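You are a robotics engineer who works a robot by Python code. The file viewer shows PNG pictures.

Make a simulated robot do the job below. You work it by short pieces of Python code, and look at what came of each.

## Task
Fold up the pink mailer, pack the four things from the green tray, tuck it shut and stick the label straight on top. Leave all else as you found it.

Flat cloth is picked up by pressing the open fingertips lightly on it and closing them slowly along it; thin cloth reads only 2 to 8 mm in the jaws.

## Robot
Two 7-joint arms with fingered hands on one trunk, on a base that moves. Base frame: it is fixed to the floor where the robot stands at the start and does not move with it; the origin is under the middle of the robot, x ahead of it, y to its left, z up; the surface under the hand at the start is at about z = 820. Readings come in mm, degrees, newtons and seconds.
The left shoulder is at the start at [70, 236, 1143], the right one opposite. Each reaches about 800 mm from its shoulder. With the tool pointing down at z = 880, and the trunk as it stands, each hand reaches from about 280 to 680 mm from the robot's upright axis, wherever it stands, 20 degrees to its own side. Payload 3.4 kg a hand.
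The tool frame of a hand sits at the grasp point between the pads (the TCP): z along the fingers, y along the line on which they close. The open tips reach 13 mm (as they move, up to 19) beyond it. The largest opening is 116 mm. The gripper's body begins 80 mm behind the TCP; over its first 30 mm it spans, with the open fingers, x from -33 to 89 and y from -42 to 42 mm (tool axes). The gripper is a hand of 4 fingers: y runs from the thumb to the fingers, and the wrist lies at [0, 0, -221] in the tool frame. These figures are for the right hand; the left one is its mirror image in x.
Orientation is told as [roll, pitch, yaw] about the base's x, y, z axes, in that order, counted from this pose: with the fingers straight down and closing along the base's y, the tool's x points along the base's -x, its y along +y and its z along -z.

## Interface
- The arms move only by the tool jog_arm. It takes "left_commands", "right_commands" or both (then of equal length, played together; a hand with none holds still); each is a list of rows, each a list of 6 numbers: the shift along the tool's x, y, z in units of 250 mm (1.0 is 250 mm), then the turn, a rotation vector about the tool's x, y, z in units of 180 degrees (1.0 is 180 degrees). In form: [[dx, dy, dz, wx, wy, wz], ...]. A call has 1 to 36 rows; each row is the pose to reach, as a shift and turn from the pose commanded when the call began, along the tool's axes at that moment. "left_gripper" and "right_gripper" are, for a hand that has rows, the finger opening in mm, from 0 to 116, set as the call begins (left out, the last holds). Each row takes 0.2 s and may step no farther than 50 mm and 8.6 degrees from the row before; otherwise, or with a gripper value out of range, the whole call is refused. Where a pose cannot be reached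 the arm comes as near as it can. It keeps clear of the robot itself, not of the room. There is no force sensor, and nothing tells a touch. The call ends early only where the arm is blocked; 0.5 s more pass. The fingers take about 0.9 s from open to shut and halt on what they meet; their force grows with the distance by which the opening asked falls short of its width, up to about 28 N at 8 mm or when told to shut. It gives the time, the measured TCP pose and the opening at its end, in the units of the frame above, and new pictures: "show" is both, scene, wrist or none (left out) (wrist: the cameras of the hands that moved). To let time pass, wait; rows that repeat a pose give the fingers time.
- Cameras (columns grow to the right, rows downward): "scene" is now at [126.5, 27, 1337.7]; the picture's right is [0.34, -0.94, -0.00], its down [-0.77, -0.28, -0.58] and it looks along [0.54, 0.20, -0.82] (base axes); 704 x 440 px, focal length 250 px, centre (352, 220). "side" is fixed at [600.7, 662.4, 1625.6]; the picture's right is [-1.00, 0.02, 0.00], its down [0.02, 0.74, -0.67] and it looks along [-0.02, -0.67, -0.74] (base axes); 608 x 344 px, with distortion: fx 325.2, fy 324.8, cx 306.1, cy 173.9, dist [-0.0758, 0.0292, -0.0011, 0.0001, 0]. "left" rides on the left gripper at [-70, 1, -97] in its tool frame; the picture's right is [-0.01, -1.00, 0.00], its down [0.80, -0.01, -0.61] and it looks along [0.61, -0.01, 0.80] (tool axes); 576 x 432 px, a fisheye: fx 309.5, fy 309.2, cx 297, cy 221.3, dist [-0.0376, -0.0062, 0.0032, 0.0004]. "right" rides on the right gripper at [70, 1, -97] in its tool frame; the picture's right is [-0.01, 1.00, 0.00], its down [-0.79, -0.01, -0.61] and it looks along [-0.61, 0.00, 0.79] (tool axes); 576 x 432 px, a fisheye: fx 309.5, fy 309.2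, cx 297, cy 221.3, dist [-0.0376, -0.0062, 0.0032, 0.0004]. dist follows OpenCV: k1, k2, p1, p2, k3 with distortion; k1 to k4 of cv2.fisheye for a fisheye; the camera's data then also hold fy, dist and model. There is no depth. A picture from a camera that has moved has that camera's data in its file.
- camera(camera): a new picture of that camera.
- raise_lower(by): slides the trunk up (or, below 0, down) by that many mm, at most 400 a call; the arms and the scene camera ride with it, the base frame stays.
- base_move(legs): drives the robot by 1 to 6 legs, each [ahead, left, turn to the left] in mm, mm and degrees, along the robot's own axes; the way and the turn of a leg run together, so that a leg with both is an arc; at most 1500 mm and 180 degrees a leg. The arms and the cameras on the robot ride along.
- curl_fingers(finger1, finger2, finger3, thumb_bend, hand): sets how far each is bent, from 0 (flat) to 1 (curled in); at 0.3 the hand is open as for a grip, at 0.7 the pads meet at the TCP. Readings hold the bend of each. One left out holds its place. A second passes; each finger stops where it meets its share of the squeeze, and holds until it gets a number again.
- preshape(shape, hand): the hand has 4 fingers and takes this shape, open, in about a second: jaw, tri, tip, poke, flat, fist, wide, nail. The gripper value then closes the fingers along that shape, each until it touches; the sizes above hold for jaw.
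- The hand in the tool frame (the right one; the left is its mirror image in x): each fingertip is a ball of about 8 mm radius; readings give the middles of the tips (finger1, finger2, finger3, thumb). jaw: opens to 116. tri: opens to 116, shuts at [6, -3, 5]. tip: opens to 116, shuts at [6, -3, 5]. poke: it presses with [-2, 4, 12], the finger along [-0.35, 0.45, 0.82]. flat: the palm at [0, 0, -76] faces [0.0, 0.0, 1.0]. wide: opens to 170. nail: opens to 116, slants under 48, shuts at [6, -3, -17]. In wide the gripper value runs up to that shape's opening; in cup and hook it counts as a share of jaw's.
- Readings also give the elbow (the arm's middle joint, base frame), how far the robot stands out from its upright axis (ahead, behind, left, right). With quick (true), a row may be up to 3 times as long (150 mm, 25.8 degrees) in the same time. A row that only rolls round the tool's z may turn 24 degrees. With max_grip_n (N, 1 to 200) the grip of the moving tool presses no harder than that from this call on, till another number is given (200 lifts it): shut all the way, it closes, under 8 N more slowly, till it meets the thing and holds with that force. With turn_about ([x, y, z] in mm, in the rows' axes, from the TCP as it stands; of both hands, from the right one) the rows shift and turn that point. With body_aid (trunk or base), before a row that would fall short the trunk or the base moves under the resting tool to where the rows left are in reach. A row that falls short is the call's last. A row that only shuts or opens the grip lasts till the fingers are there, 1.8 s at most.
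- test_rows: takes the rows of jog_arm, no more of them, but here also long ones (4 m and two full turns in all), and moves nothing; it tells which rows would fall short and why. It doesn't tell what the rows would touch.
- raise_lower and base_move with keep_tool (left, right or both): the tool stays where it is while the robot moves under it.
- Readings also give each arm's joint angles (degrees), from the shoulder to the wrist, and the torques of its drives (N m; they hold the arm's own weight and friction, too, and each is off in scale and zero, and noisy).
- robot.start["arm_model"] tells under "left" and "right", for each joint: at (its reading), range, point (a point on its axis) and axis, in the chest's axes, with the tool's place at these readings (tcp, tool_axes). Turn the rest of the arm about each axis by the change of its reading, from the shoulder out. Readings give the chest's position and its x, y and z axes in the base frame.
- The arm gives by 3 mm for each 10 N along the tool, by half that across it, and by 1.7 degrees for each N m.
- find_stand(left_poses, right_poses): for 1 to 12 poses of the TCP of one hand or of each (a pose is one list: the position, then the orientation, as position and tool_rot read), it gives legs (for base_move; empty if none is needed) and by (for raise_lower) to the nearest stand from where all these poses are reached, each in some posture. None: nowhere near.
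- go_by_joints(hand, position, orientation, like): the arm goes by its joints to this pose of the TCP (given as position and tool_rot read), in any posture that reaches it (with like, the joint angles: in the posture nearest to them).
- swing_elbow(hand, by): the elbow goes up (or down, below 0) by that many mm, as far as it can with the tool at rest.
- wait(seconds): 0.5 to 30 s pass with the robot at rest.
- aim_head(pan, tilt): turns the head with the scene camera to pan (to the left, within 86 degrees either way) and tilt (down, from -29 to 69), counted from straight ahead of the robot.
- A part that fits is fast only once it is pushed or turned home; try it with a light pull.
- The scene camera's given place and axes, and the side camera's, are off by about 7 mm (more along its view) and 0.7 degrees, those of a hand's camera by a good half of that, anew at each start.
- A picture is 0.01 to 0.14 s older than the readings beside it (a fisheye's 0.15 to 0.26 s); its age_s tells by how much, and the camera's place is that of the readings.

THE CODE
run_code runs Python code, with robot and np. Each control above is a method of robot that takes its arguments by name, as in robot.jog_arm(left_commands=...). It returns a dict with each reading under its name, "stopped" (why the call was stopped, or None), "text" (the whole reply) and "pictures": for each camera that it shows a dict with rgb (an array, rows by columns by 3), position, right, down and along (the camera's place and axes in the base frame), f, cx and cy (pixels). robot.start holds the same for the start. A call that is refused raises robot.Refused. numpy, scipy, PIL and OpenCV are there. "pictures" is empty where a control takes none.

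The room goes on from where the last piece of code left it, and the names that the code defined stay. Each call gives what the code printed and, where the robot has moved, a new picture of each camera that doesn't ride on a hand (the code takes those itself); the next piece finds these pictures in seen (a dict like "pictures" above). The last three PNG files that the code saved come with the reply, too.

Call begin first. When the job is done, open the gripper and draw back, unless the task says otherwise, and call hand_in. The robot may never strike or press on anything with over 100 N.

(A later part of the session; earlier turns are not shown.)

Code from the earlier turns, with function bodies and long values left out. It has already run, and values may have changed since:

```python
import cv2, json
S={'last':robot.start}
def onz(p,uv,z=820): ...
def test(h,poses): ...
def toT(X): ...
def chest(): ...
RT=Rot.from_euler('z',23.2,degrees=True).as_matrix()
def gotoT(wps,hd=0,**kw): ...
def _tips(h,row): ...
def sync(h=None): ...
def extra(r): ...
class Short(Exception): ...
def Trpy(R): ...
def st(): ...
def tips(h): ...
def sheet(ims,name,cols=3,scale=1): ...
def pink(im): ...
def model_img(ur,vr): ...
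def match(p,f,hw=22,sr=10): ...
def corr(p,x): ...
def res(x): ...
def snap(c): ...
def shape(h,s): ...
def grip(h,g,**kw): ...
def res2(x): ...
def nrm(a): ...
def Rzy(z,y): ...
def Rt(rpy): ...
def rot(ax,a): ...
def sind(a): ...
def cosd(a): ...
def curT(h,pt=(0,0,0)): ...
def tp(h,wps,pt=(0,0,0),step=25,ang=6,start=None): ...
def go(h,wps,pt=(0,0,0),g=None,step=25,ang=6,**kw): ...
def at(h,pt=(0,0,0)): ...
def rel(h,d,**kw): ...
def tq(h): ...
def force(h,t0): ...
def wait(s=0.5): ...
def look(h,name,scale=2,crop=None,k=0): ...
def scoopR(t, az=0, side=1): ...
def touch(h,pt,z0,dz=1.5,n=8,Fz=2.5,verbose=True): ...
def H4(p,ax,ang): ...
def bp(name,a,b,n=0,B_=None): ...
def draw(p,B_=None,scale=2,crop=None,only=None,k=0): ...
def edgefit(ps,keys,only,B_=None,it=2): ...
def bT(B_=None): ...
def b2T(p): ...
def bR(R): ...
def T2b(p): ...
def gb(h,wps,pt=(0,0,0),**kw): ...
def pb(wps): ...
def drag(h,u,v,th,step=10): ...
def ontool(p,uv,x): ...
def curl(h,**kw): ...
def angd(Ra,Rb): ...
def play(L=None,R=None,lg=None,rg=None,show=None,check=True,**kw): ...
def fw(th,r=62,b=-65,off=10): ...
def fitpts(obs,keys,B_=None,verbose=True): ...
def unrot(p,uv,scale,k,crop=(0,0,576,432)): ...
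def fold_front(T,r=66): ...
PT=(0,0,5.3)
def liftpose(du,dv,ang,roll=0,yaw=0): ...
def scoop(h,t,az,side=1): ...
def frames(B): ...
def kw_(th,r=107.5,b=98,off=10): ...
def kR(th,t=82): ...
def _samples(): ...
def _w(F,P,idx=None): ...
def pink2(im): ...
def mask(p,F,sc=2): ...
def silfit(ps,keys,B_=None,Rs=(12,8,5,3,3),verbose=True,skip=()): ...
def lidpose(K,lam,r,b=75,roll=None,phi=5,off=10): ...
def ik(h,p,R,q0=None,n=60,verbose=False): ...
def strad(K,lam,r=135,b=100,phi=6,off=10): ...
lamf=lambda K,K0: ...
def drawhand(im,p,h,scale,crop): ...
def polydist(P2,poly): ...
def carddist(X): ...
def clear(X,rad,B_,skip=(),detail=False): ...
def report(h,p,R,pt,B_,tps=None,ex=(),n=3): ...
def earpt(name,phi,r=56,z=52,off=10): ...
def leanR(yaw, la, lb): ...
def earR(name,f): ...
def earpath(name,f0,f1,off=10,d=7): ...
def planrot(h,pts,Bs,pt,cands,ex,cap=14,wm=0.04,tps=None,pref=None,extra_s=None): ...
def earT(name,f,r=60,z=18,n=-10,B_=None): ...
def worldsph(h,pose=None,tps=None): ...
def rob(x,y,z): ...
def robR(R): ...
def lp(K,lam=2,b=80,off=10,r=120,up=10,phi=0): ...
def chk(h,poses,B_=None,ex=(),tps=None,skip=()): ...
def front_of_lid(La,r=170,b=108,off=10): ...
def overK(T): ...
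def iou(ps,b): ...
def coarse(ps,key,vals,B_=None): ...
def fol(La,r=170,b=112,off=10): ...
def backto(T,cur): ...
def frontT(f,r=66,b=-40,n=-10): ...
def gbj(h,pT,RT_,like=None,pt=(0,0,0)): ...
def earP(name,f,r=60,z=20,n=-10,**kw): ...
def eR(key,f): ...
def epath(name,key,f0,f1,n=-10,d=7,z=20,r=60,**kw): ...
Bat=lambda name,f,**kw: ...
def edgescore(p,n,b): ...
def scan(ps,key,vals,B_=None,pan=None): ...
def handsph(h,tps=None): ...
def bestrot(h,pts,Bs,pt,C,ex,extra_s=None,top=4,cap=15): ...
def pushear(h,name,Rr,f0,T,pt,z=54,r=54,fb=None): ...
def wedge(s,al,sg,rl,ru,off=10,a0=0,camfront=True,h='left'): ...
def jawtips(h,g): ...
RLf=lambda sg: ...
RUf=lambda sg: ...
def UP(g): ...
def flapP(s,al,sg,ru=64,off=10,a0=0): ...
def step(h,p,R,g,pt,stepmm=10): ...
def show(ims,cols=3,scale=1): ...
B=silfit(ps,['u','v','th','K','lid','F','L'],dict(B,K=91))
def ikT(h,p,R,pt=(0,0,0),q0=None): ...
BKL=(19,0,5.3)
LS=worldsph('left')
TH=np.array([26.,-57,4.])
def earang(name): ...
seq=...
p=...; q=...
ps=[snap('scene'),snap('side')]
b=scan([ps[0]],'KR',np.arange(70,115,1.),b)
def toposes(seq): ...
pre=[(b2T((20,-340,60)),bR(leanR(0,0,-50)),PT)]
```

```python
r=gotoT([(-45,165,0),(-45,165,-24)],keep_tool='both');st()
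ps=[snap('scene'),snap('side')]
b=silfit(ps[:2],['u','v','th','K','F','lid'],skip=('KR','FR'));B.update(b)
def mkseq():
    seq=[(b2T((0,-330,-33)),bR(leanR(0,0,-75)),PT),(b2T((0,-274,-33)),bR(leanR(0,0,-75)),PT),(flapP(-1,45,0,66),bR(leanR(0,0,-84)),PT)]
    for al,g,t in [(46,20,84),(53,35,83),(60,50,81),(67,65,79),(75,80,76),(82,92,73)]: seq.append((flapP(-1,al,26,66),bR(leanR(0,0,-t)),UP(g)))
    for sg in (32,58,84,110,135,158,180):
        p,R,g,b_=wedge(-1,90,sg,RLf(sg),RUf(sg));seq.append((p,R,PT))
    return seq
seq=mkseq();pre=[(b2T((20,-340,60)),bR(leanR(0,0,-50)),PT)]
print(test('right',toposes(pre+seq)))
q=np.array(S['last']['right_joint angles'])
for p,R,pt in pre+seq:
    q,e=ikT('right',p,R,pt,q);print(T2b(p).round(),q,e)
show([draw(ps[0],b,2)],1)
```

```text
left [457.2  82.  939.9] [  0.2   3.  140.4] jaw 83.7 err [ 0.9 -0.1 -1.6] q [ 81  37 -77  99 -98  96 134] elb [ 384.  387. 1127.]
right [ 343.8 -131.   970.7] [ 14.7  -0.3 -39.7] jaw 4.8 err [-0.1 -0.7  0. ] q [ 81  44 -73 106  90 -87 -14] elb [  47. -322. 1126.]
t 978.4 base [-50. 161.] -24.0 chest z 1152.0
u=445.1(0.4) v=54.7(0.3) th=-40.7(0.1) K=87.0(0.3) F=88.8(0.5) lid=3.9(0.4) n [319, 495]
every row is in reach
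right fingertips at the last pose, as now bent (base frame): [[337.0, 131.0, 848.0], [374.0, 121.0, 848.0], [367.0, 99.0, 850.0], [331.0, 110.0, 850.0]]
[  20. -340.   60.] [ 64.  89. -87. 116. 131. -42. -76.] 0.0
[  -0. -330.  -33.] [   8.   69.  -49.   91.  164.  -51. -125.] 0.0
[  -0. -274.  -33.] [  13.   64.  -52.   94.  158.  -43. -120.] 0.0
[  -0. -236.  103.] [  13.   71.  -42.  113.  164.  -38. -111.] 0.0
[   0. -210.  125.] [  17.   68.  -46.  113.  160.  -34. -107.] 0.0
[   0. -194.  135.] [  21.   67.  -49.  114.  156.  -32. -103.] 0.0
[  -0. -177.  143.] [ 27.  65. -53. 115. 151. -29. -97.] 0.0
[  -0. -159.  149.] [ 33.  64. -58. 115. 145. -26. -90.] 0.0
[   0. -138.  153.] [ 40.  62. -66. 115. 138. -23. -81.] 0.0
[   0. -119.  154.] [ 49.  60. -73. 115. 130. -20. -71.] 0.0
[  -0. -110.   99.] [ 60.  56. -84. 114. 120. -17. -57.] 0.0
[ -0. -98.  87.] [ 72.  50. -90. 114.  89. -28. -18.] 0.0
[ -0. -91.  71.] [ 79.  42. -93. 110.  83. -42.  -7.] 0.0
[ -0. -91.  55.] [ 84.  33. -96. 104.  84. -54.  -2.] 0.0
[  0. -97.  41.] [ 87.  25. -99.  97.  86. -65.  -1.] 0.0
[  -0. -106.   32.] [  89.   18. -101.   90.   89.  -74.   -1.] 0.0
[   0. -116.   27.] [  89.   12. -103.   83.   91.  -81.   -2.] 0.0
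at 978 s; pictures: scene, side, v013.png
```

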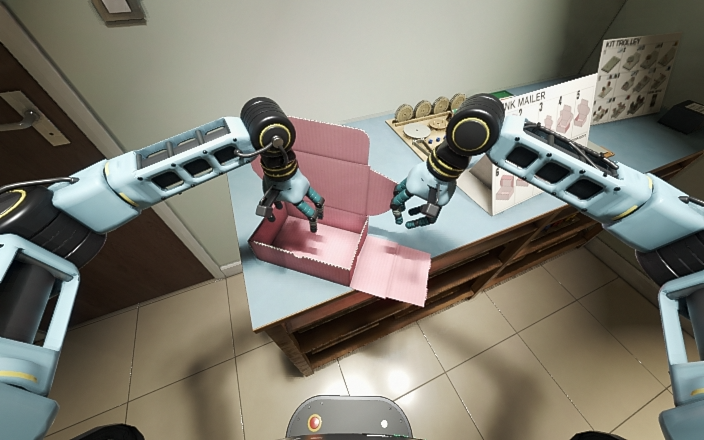

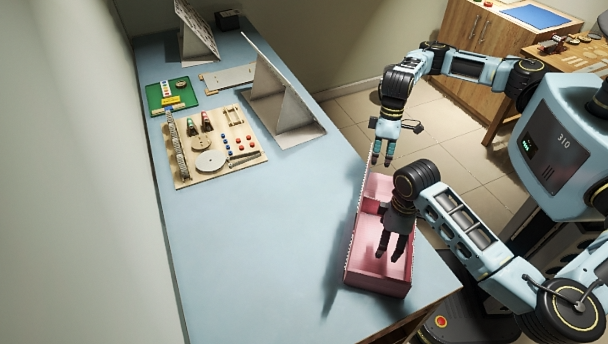

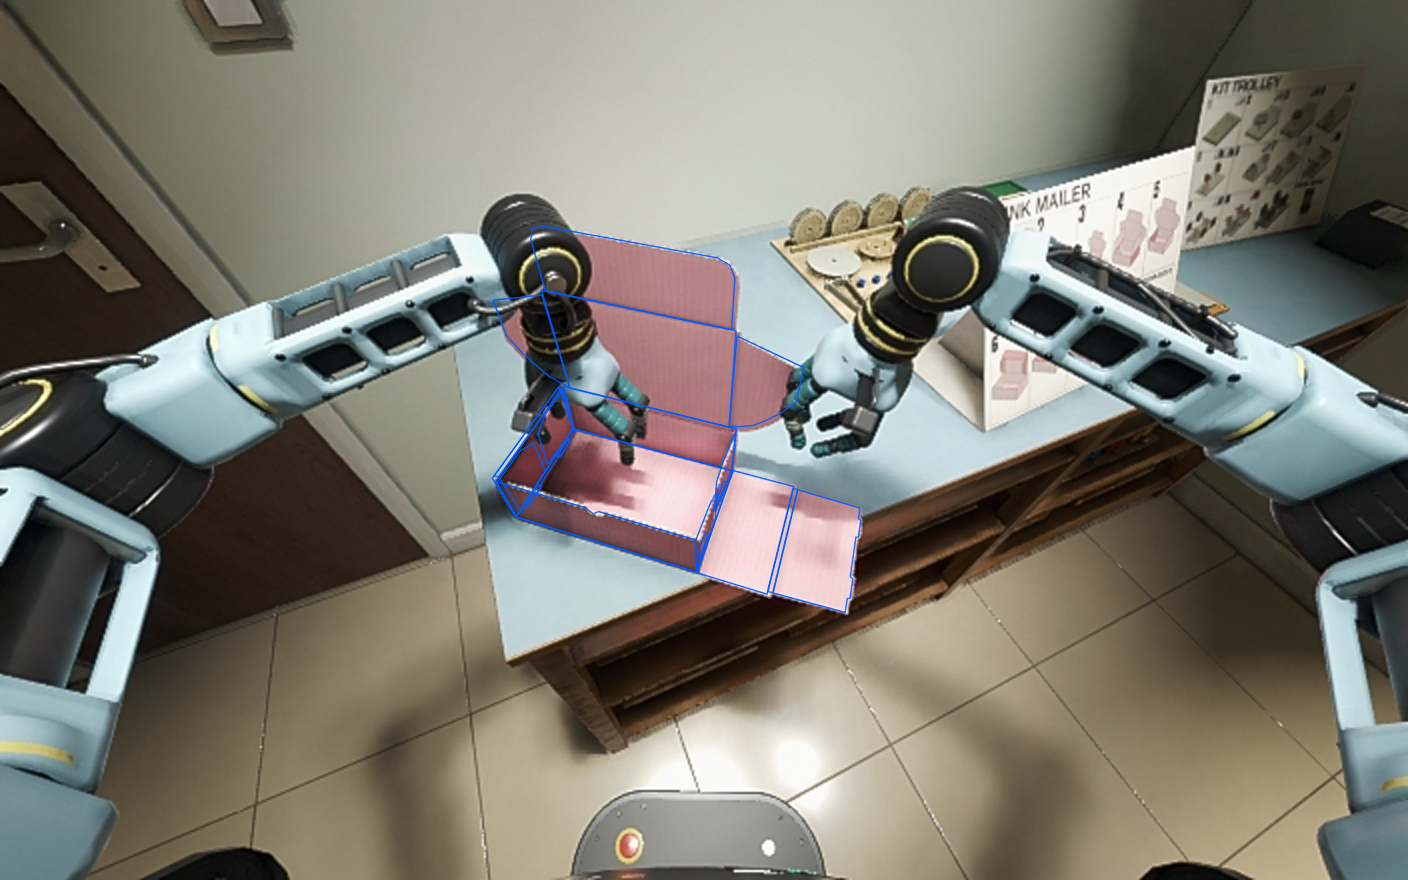

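```python
B.update(K=89,lid=0.5)
gb('left',[((20,42,60),leanR(180,0,0)),((26,42,16),leanR(180,0,0))],PT,step=15)
t0L=touch('left',PT,832,dz=1.5,n=10,Fz=15,verbose=False);print(at('left',PT),force('left',t0L))
p,R=curT('left',BKL);go('left',[(p,bR(leanR(180,3.5,0)))],BKL,ang=2);print(force('left',t0L))
ps=[snap('scene'),snap('side'),snap('right')]
b=silfit(ps,['u','v','th','K','F','lid','R'],skip=('KR','FR'))
show([draw(ps[0],b,3.2,(230,100,470,320)),draw(ps[2],b,1.6)],2)
```

```text
[493.2149175   68.87122152 829.8       ] [-0.9  2.5 15.1]
[ 1.2  0.  13.8]
u=443.1(0.4) v=53.1(0.3) th=-40.6(0.1) K=87.1(0.3) F=89.3(0.5) lid=3.7(0.4) R=-0.2(0.4) n [348, 495, 74]
at 985 s; pictures: scene, side, v014.png
```

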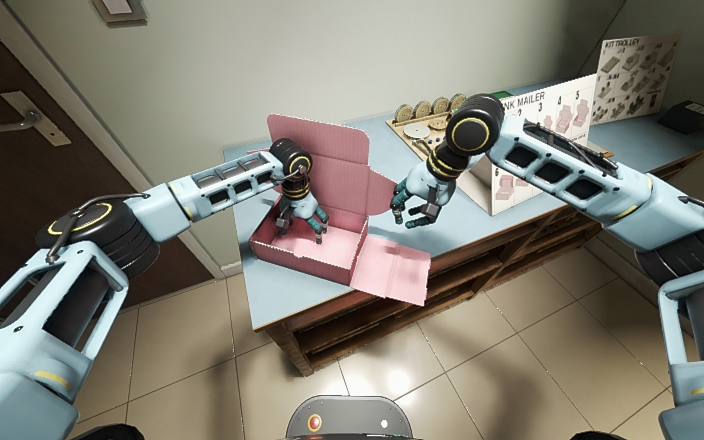

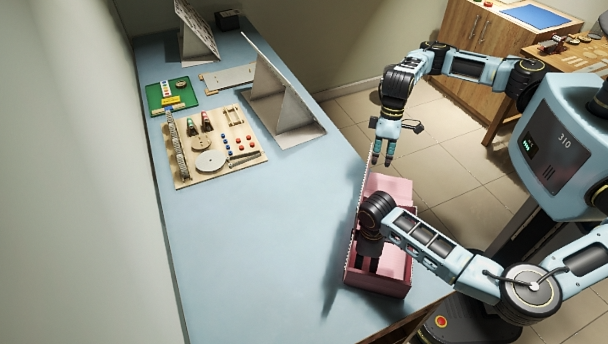

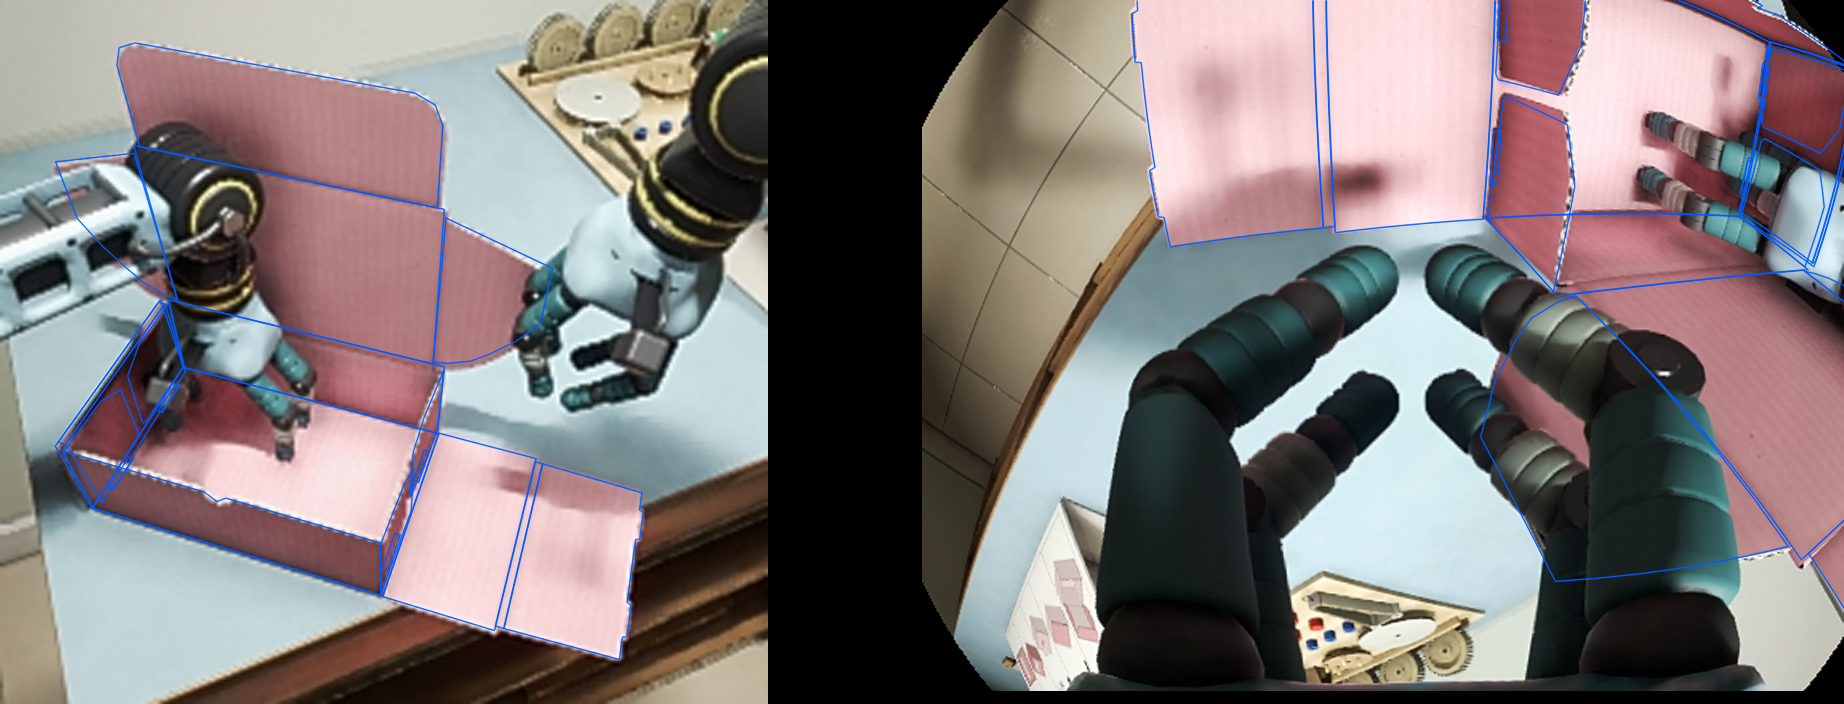

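```python
B.update(u=b['u'],v=b['v'],th=b['th'],K=88,lid=2)
p,R=curT('left',BKL);go('left',[(p+(0,0,-1),bR(leanR(180,7,0)))],BKL,ang=2);print(force('left',t0L))
w=pb([((0,-340,60),leanR(0,0,-50)),((-8,-335,-33),leanR(0,0,-75)),((-8,-274,-33),None)])
P=tp('right',w,PT,step=20);print(chk('right',P))
for a0 in (0,-5,-8):print(a0,report('right',b2T((a0,-274,-33)),bR(leanR(0,0,-75)),np.array(PT),B))
```

```text
[ 2.1 -0.5 15.7]
(-8.3, 17, 18, 'R2', 'd0')
0 R2/d1:-8 table/t1:8 R1/t0:57
-5 R2/d1:-8 table/t1:12 R1/t0:57
-8 R2/d0:-8 table/t1:14 R1/t0:57
at 986 s; pictures: scene, side
```

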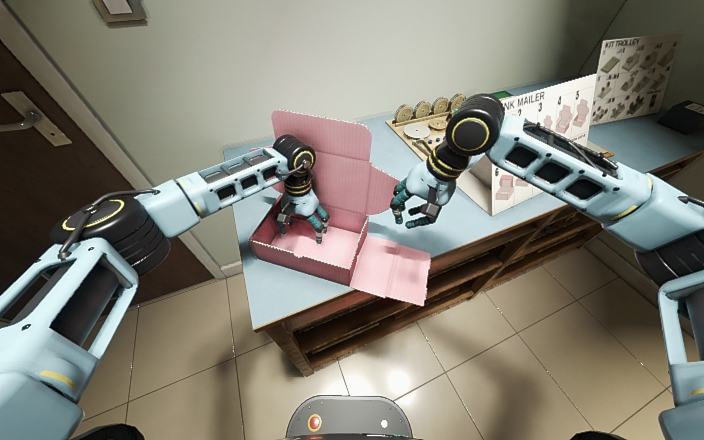

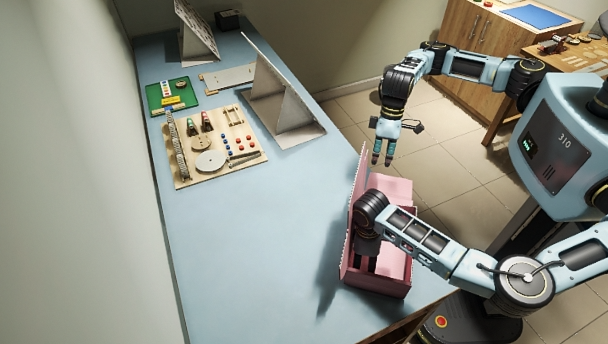

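```python
w=pb([((0,-340,60),leanR(0,0,-50)),((-3,-335,-36),leanR(0,0,-75)),((-3,-274,-36),None)])
go('right',w,PT,step=20);t0R=tq('right')
p1=snap('right');s1=snap('scene')
als=np.linspace(0,45,10)
go('right',[(flapP(-1,al,26*min(al/30,1),66,a0=-2),bR(leanR(0,0,-(75+9*al/45)))) for al in als],UP(6),step=15)
print(force('right',t0R))
ps=[snap('scene'),snap('side'),snap('right')]
b=silfit(ps,['u','v','th','K','F','lid','R','R2'],dict(B,R=45,R2=26,lid=-3),skip=('KR','FR'))
show([draw(ps[0],b,3.2,(230,100,470,320)),draw(ps[2],b,1.6)],2);st()
```

```text
[-4.9 -2.  -0.9]
u=444.1(0.4) v=53.9(0.3) th=-40.8(0.1) K=89.3(0.7) F=88.6(0.7) lid=-3.7(1.0) R=46.2(0.6) R2=22.2(1.2) n [354, 308, 108]
left [492.9  67.5 837.3] [ 1.000e-01 -6.300e+00  1.397e+02] jaw 84.2 err [ 0.2 -1.5  7.7] q [  74   24  -83   70 -101   91  119] elb [ 379.  328. 1086.]
right [ 300.  -110.8  934.4] [ 84.    0.  -40.6] jaw 5.2 err [0.5 0.6 0.6] q [  1  59 -23 114 139 -40 -91] elb [-146. -302. 1002.]
t 993.7 base [-50. 161.] -24.0 chest z 1151.0
at 994 s; pictures: scene, side, v015.png
```

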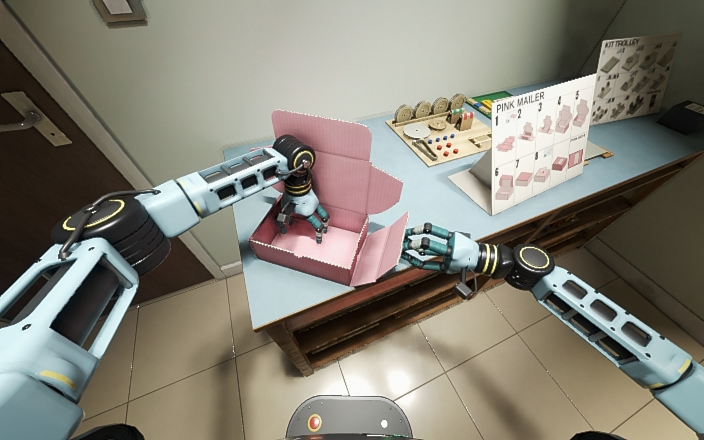

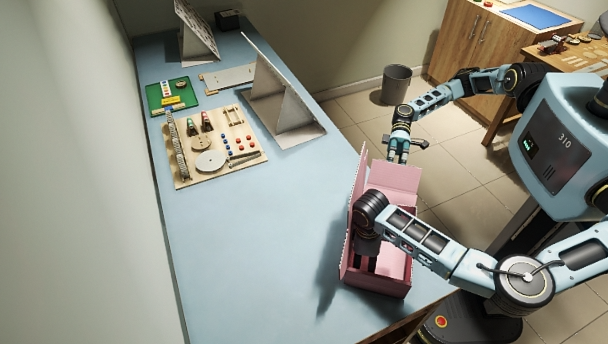

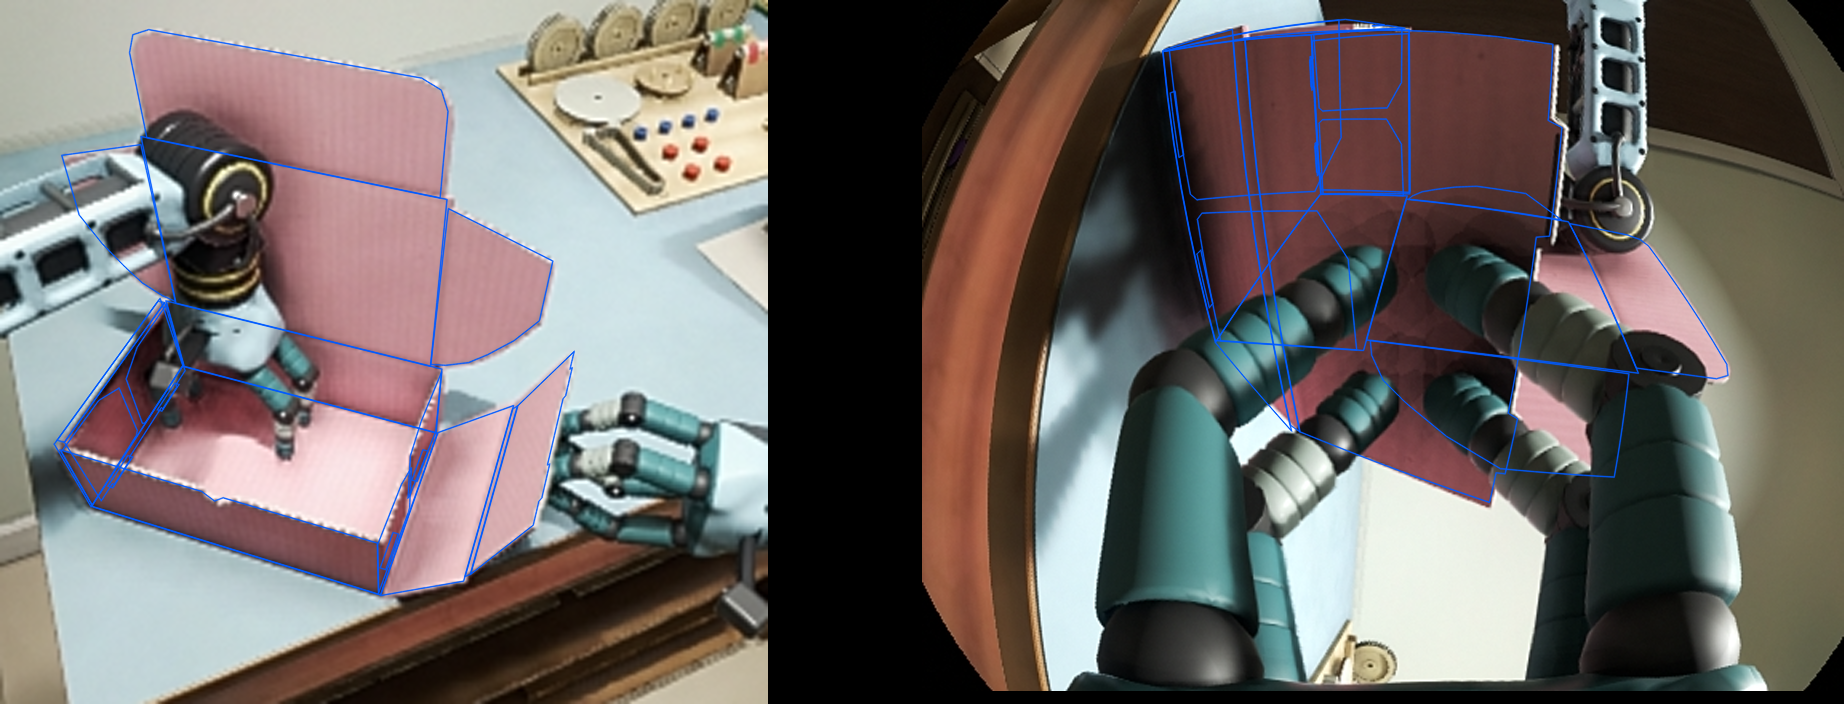

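```python
B.update(u=443.6,v=53.5,th=-40.7,K=89.3,lid=-3.7)
for al,g,t in [(46,20,84),(53,35,83),(60,50,81),(67,65,79),(75,80,76),(82,92,73)]:
    step('right',flapP(-1,al,26,66),bR(leanR(0,0,-t)),g,UP(g))
print(force('right',t0R))
p,R,g,b_=wedge(-1,90,32,RLf(32),RUf(32));step('right',p,R,g,np.array(PT));print(force('right',t0R),S['last']['right_gripper_width'],g)
ps=[snap('scene'),snap('side'),snap('right')]
b=silfit(ps,['u','v','th','K','F','lid','R','R2'],dict(B,R=89,R2=32),skip=('KR','FR'))
show([draw(ps[0],b,3.2,(230,100,470,320)),draw(ps[2],b,1.6)],2);st()
```

```text
[-9.8 -4.3 -0.6]
[-15.6  -8.4   0. ] 95.3 94.07519990334195
u=441.7(0.4) v=52.3(0.3) th=-40.6(0.1) K=89.1(0.6) F=88.0(0.8) lid=-3.7(0.9) R=88.3(0.6) R2=32.2(1.0) n [354, 316, 107]
left [492.6  67.1 837.3] [ -0.2  -6.2 139.6] jaw 83.7 err [-0.2 -1.9  7.7] q [  74   24  -83   70 -101   91  119] elb [ 377.  325. 1082.]
right [367.  -34.4 923.4] [ 69.9  -0.1 -40.9] jaw 95.3 err [-1.7 -0.8  1.5] q [ 37  52 -58 114 100 -28 -46] elb [ -47. -317. 1015.]
t 1000.9 base [-50. 161.] -24.0 chest z 1151.5
at 1001 s; pictures: scene, side, v016.png
```

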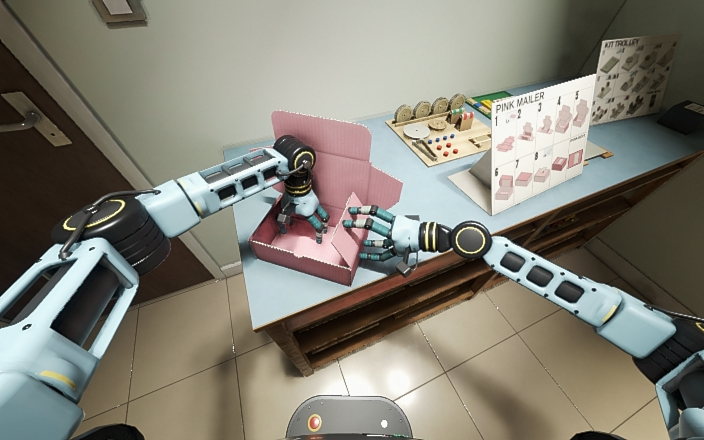

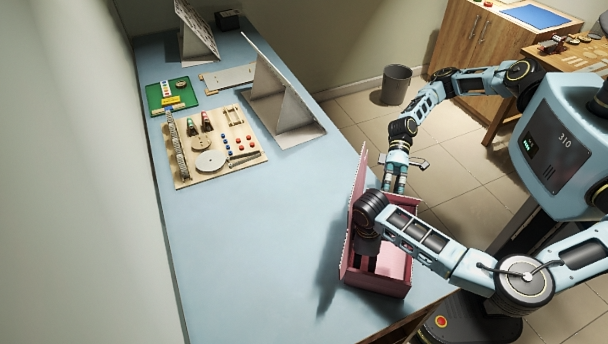

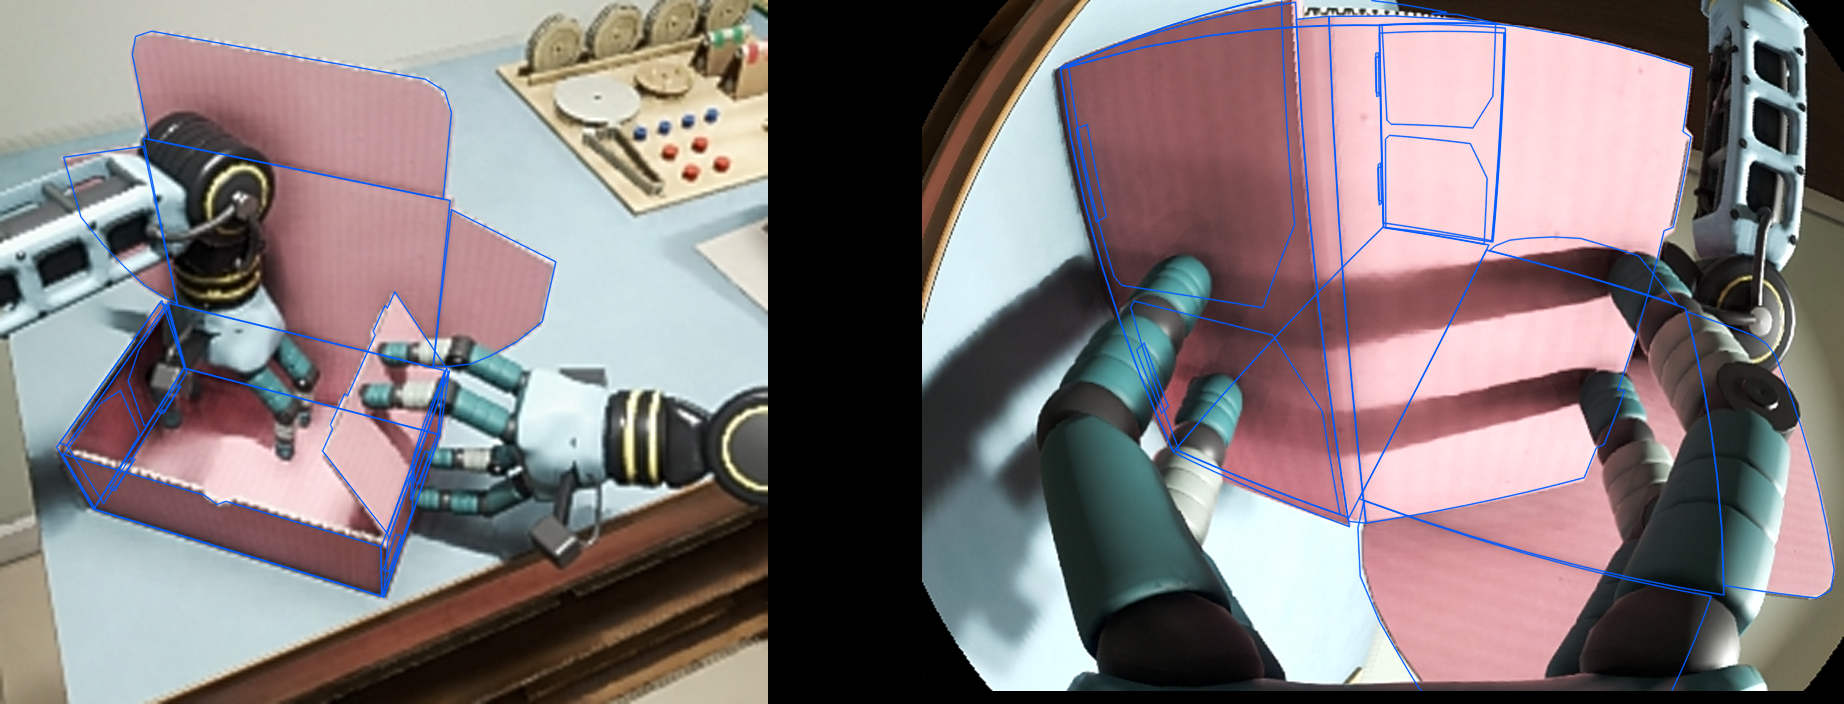

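```python
B.update(u=442.2,v=52.4,th=-40.6)
for sg in (45,58,71,84,97,110):
    p,R,g,b_=wedge(-1,90,sg,RLf(sg),RUf(sg));step('right',p,R,g,np.array(PT));print(sg,force('right',t0R),S['last']['right_gripper_width'],round(g))
ps=[snap('scene'),snap('side'),snap('right')]
b=silfit(ps,['u','v','th','K','F','lid','R'],dict(B,R=89,R2=110),skip=('KR','FR','R2'));b=scan([ps[0],ps[2]],'R2',np.arange(80,130,1.),b)
show([draw(ps[0],b,3.2,(230,100,470,320)),draw(ps[2],b,1.6)],2)
```

```text
45 [-14.9  -7.4   0.8] 91.2 94
58 [-18.3  -8.4   2. ] 91.2 92
71 [-17.2  -9.    0.8] 88.1 89
84 [-19.4  -9.9   2.7] 77.8 84
97 [-18.  -10.1   1.5] 70.5 77
110 [-17.   -9.8  -0.2] 61.3 69
u=441.3(0.3) v=50.9(0.3) th=-40.7(0.1) K=89.8(0.6) F=90.3(0.3) lid=-4.5(0.8) R=90.1(0.4) n [305, 313, 160]
R2 108.0 score 0.93 vs median 0.80
at 1007 s; pictures: scene, side, v017.png
```

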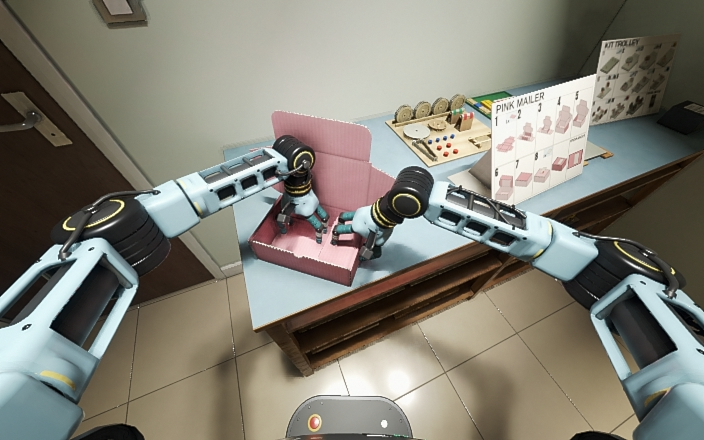

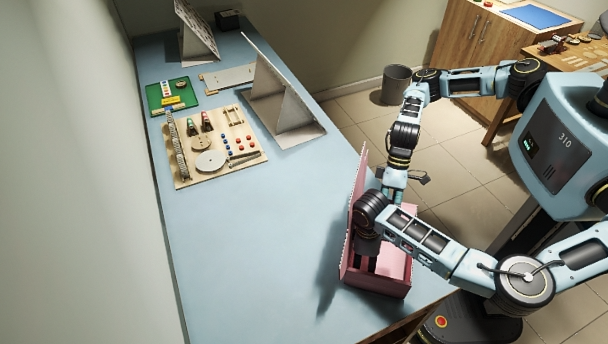

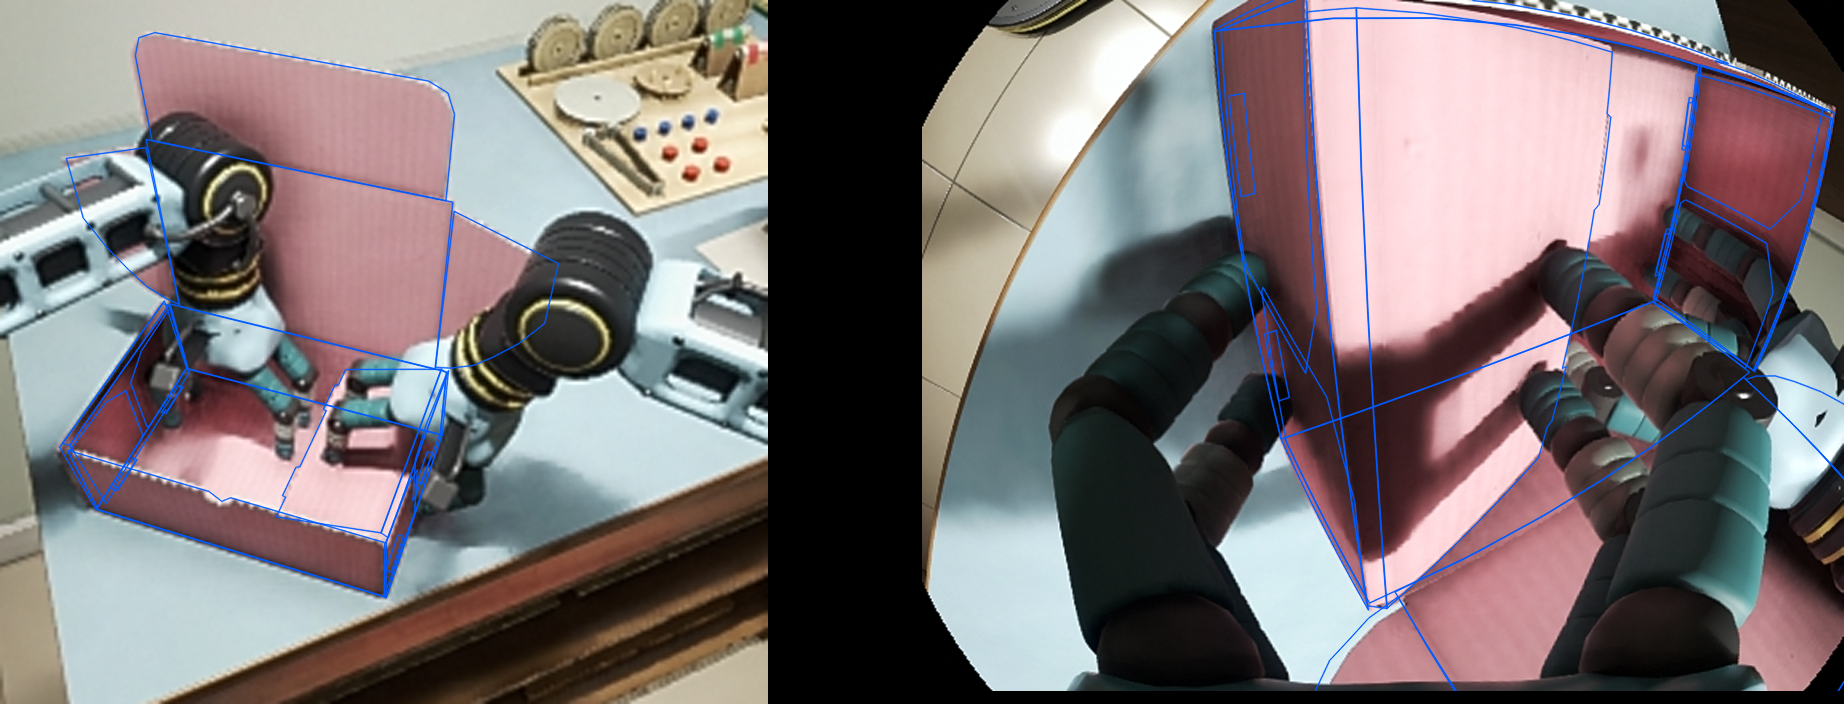

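```python
B.update(u=441.8,v=51.8,th=-40.7)
for sg in (122,135,147,158,166,173,180):
    p,R,g,b_=wedge(-1,90,sg,RLf(sg),RUf(sg));step('right',p,R,g,np.array(PT));print(sg,force('right',t0R),S['last']['right_gripper_width'],round(g))
grip('right',0);print(S['last']['right_gripper_width'])
ps=[snap('scene'),snap('side'),snap('right')]
b=dict(B,R=90,R2=180)
show([draw(ps[0],b,3.2,(230,100,470,320)),cv2.resize(ps[2]['rgb'],None,fx=1.6,fy=1.6,interpolation=cv2.INTER_CUBIC)],2)
```

```text
122 [-14.5  -7.   -0.3] 60.6 61
135 [-15.2  -7.   -2.9] 44.9 51
147 [-13.3  -8.6  -1.6] 37.2 41
158 [-12.5  -9.2  -0. ] 28.5 31
166 [-10.5  -4.8   1.2] 27.7 24
173 [-13.7  -6.   -3.3] 22.6 17
180 [-6.6 -2.3 -2.4] 22.0 10
22.0
at 1014 s; pictures: scene, side, v018.png
```

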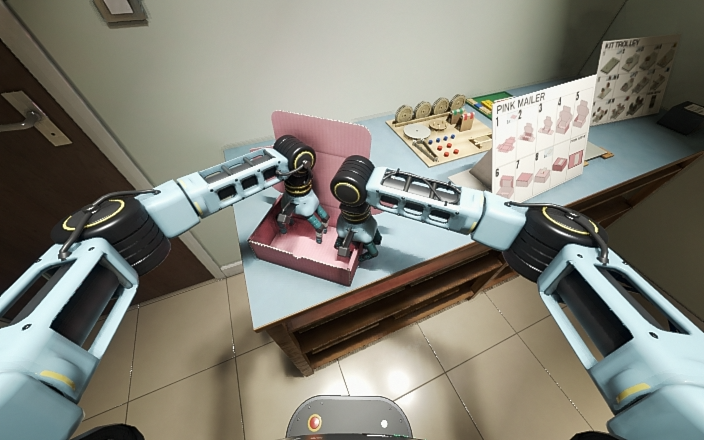

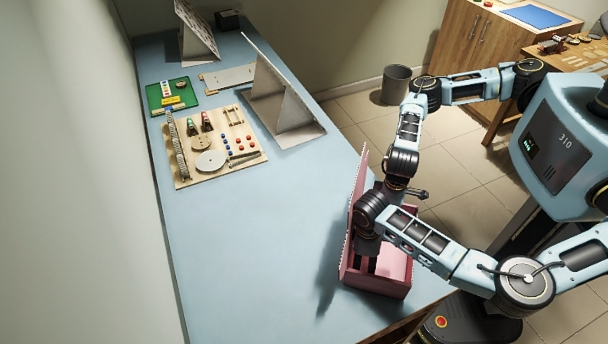

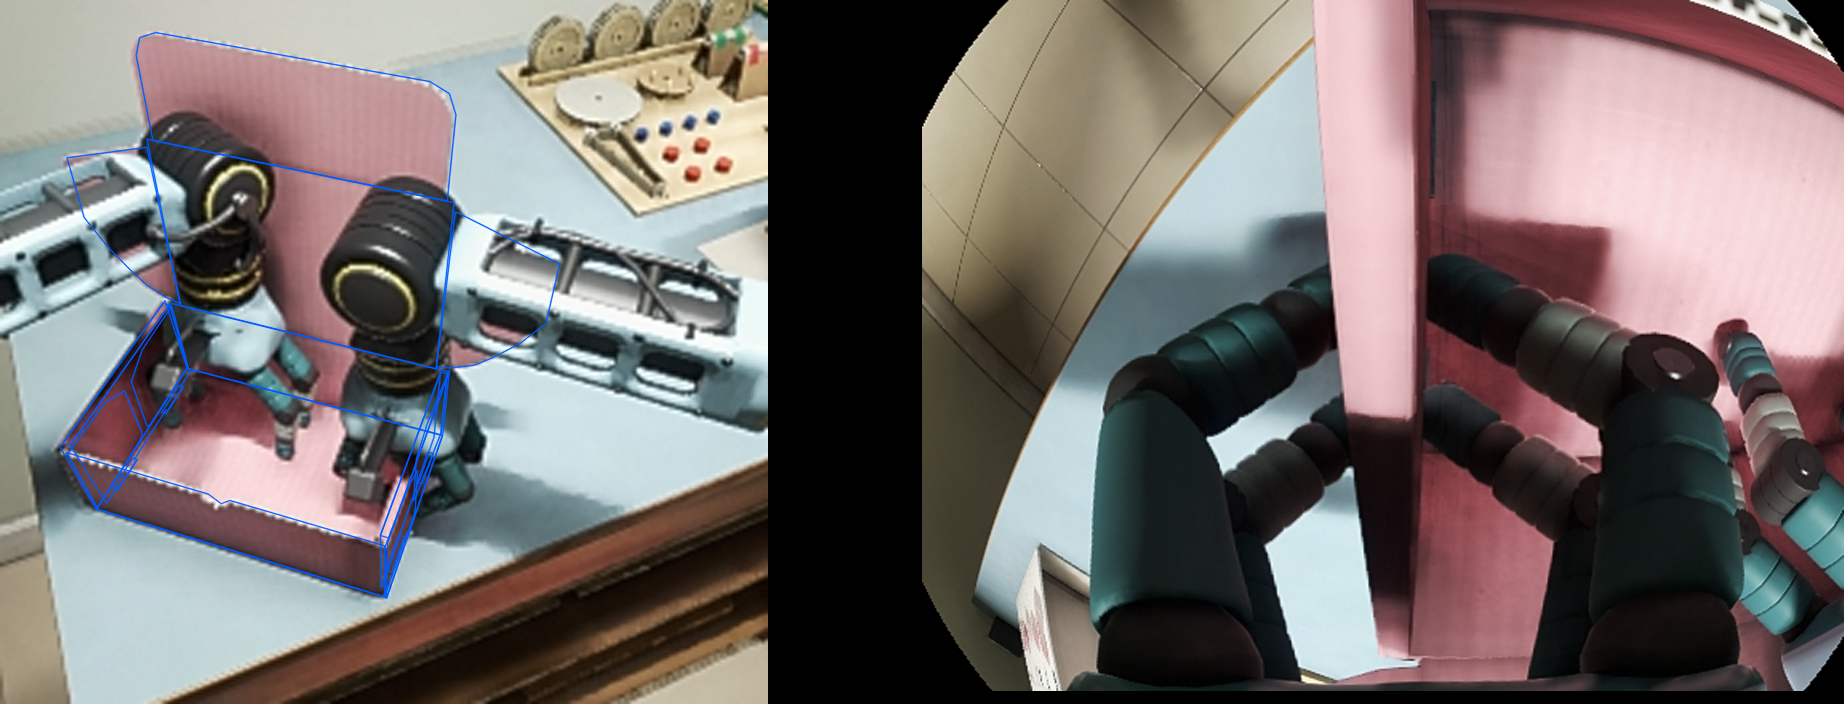

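```python
p=ps[2]
print(T2b(toT(p['position'])).round(1),T2b(tips('right')).round(1),S['last']['right_fingertips'])
for uv in [(319.5,55),(319.5,118),(316,100),(312,20),(308,300),(285,300)]:
    print(uv,T2b(toT(onz(p,uv,822.8))).round(1),T2b(toT(onz(p,uv,905))).round(1))
pl=snap('left')
im=(255*(p['rgb']/255.)**0.6).astype(np.uint8)
show([cv2.resize(im[0:240,230:400],None,fx=3.6,fy=3.6,interpolation=cv2.INTER_CUBIC),draw(p,b,3.6,(230,0,400,240),only=('R','R1','R2','base')),draw(pl,b,2)],3)
```

```text
[ -69.9 -108.5  125.4] [[ -19.1 -104.6   34.7]
 [  17.9 -103.7   34.3]
 [  18.7 -123.2   35.7]
 [ -19.  -123.3   37.4]] [[18.4, 7.9, 0.0], [-18.6, 8.9, 0.6], [-19.5, -10.6, 0.6], [18.2, -11.0, -1.3]]
(319.5, 55) [ -55.6 -109.4    1.5] [ -65.1 -108.8   83.7]
(319.5, 118) [ -28.4 -109.1    1.5] [ -56.  -108.7   83.7]
(316, 100) [ -36.4 -110.7    1.5] [ -58.6 -109.3   83.7]
(312, 20) [ -70.3 -112.3    1.5] [ -70.  -109.8   83.7]
(308, 300) [  91.  -112.8    1.5] [ -15.8 -110.    83.7]
(285, 300) [  92.3 -127.9    1.5] [ -15.4 -115.1   83.7]
at 1014 s; pictures: none, as the robot has not moved
```

View /workdir/runs/start0/v019.png

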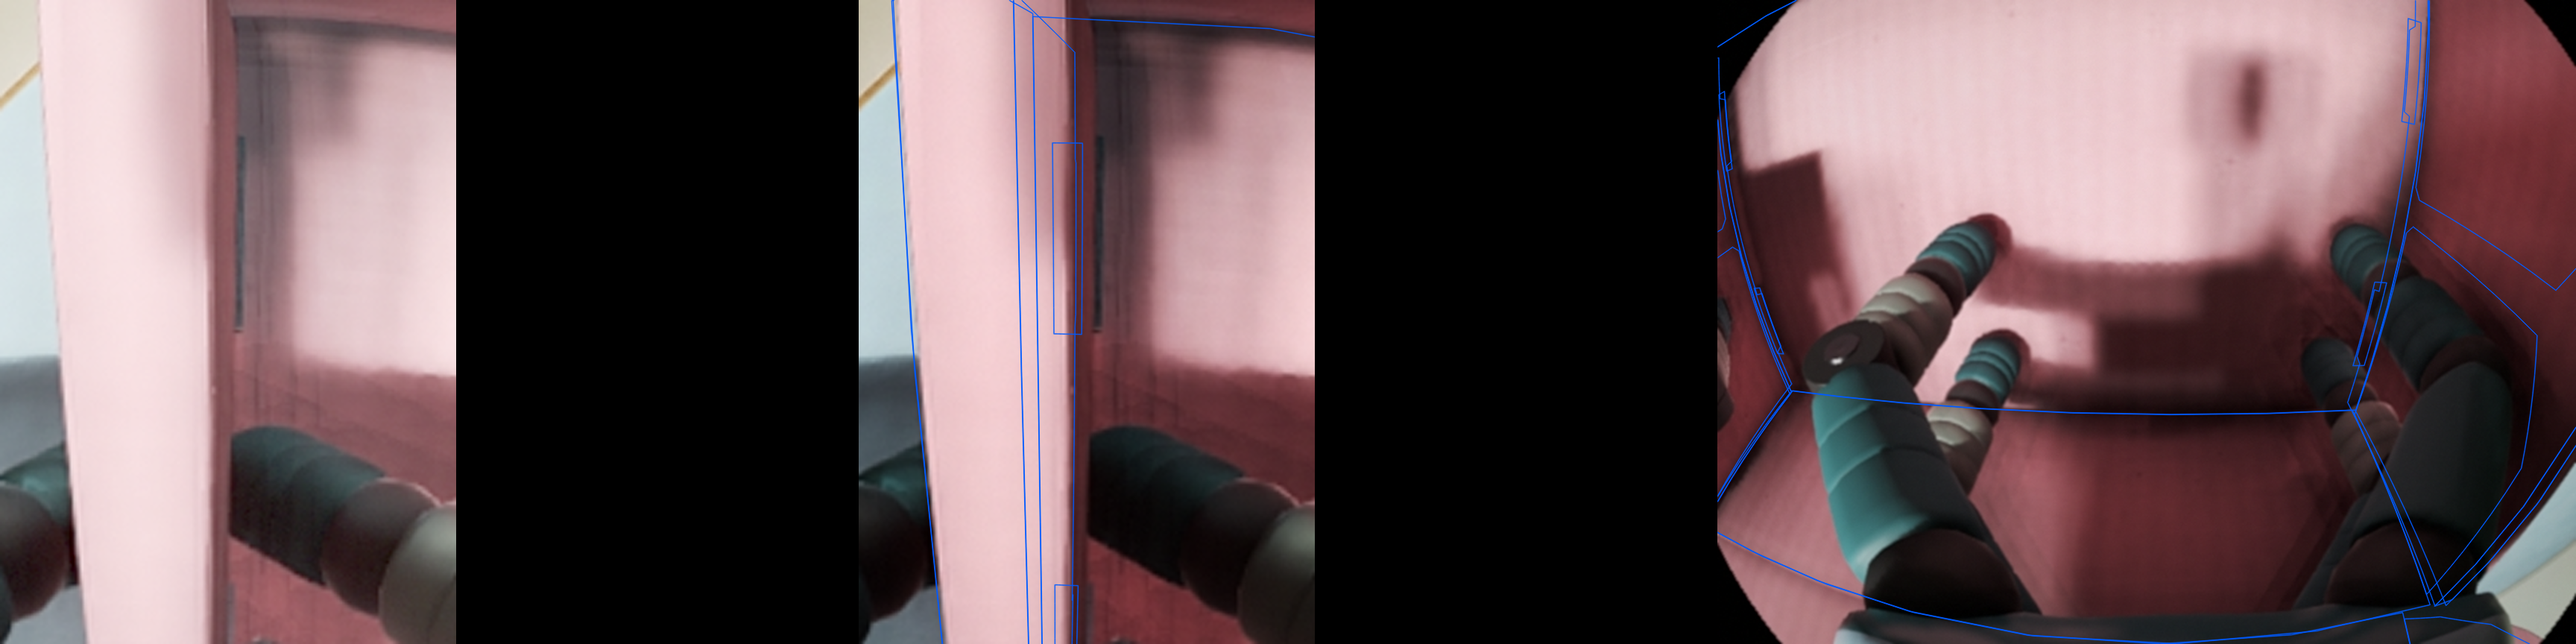

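```python
t0=tq('right');rel('right',(0,0,-4));print(force('right',t0))
grip('right',30);grip('right',70);wait(1)
p,R=curT('right',PT);go('right',[(b2T((0,-112,60)),bR(leanR(0,0,0)))],PT);wait(.6)
B.update(R=90,R2=180)
ps=[snap('scene'),snap('side'),snap('right')]
show([draw(ps[0],B,3.2,(230,100,470,320)),cv2.resize((255*(ps[2]['rgb']/255.)**0.7).astype(np.uint8),None,fx=1.6,fy=1.6,interpolation=cv2.INTER_CUBIC)],2)
```

```text
[ 0.5 -1.   9.7]
at 1020 s; pictures: scene, side, v020.png
```

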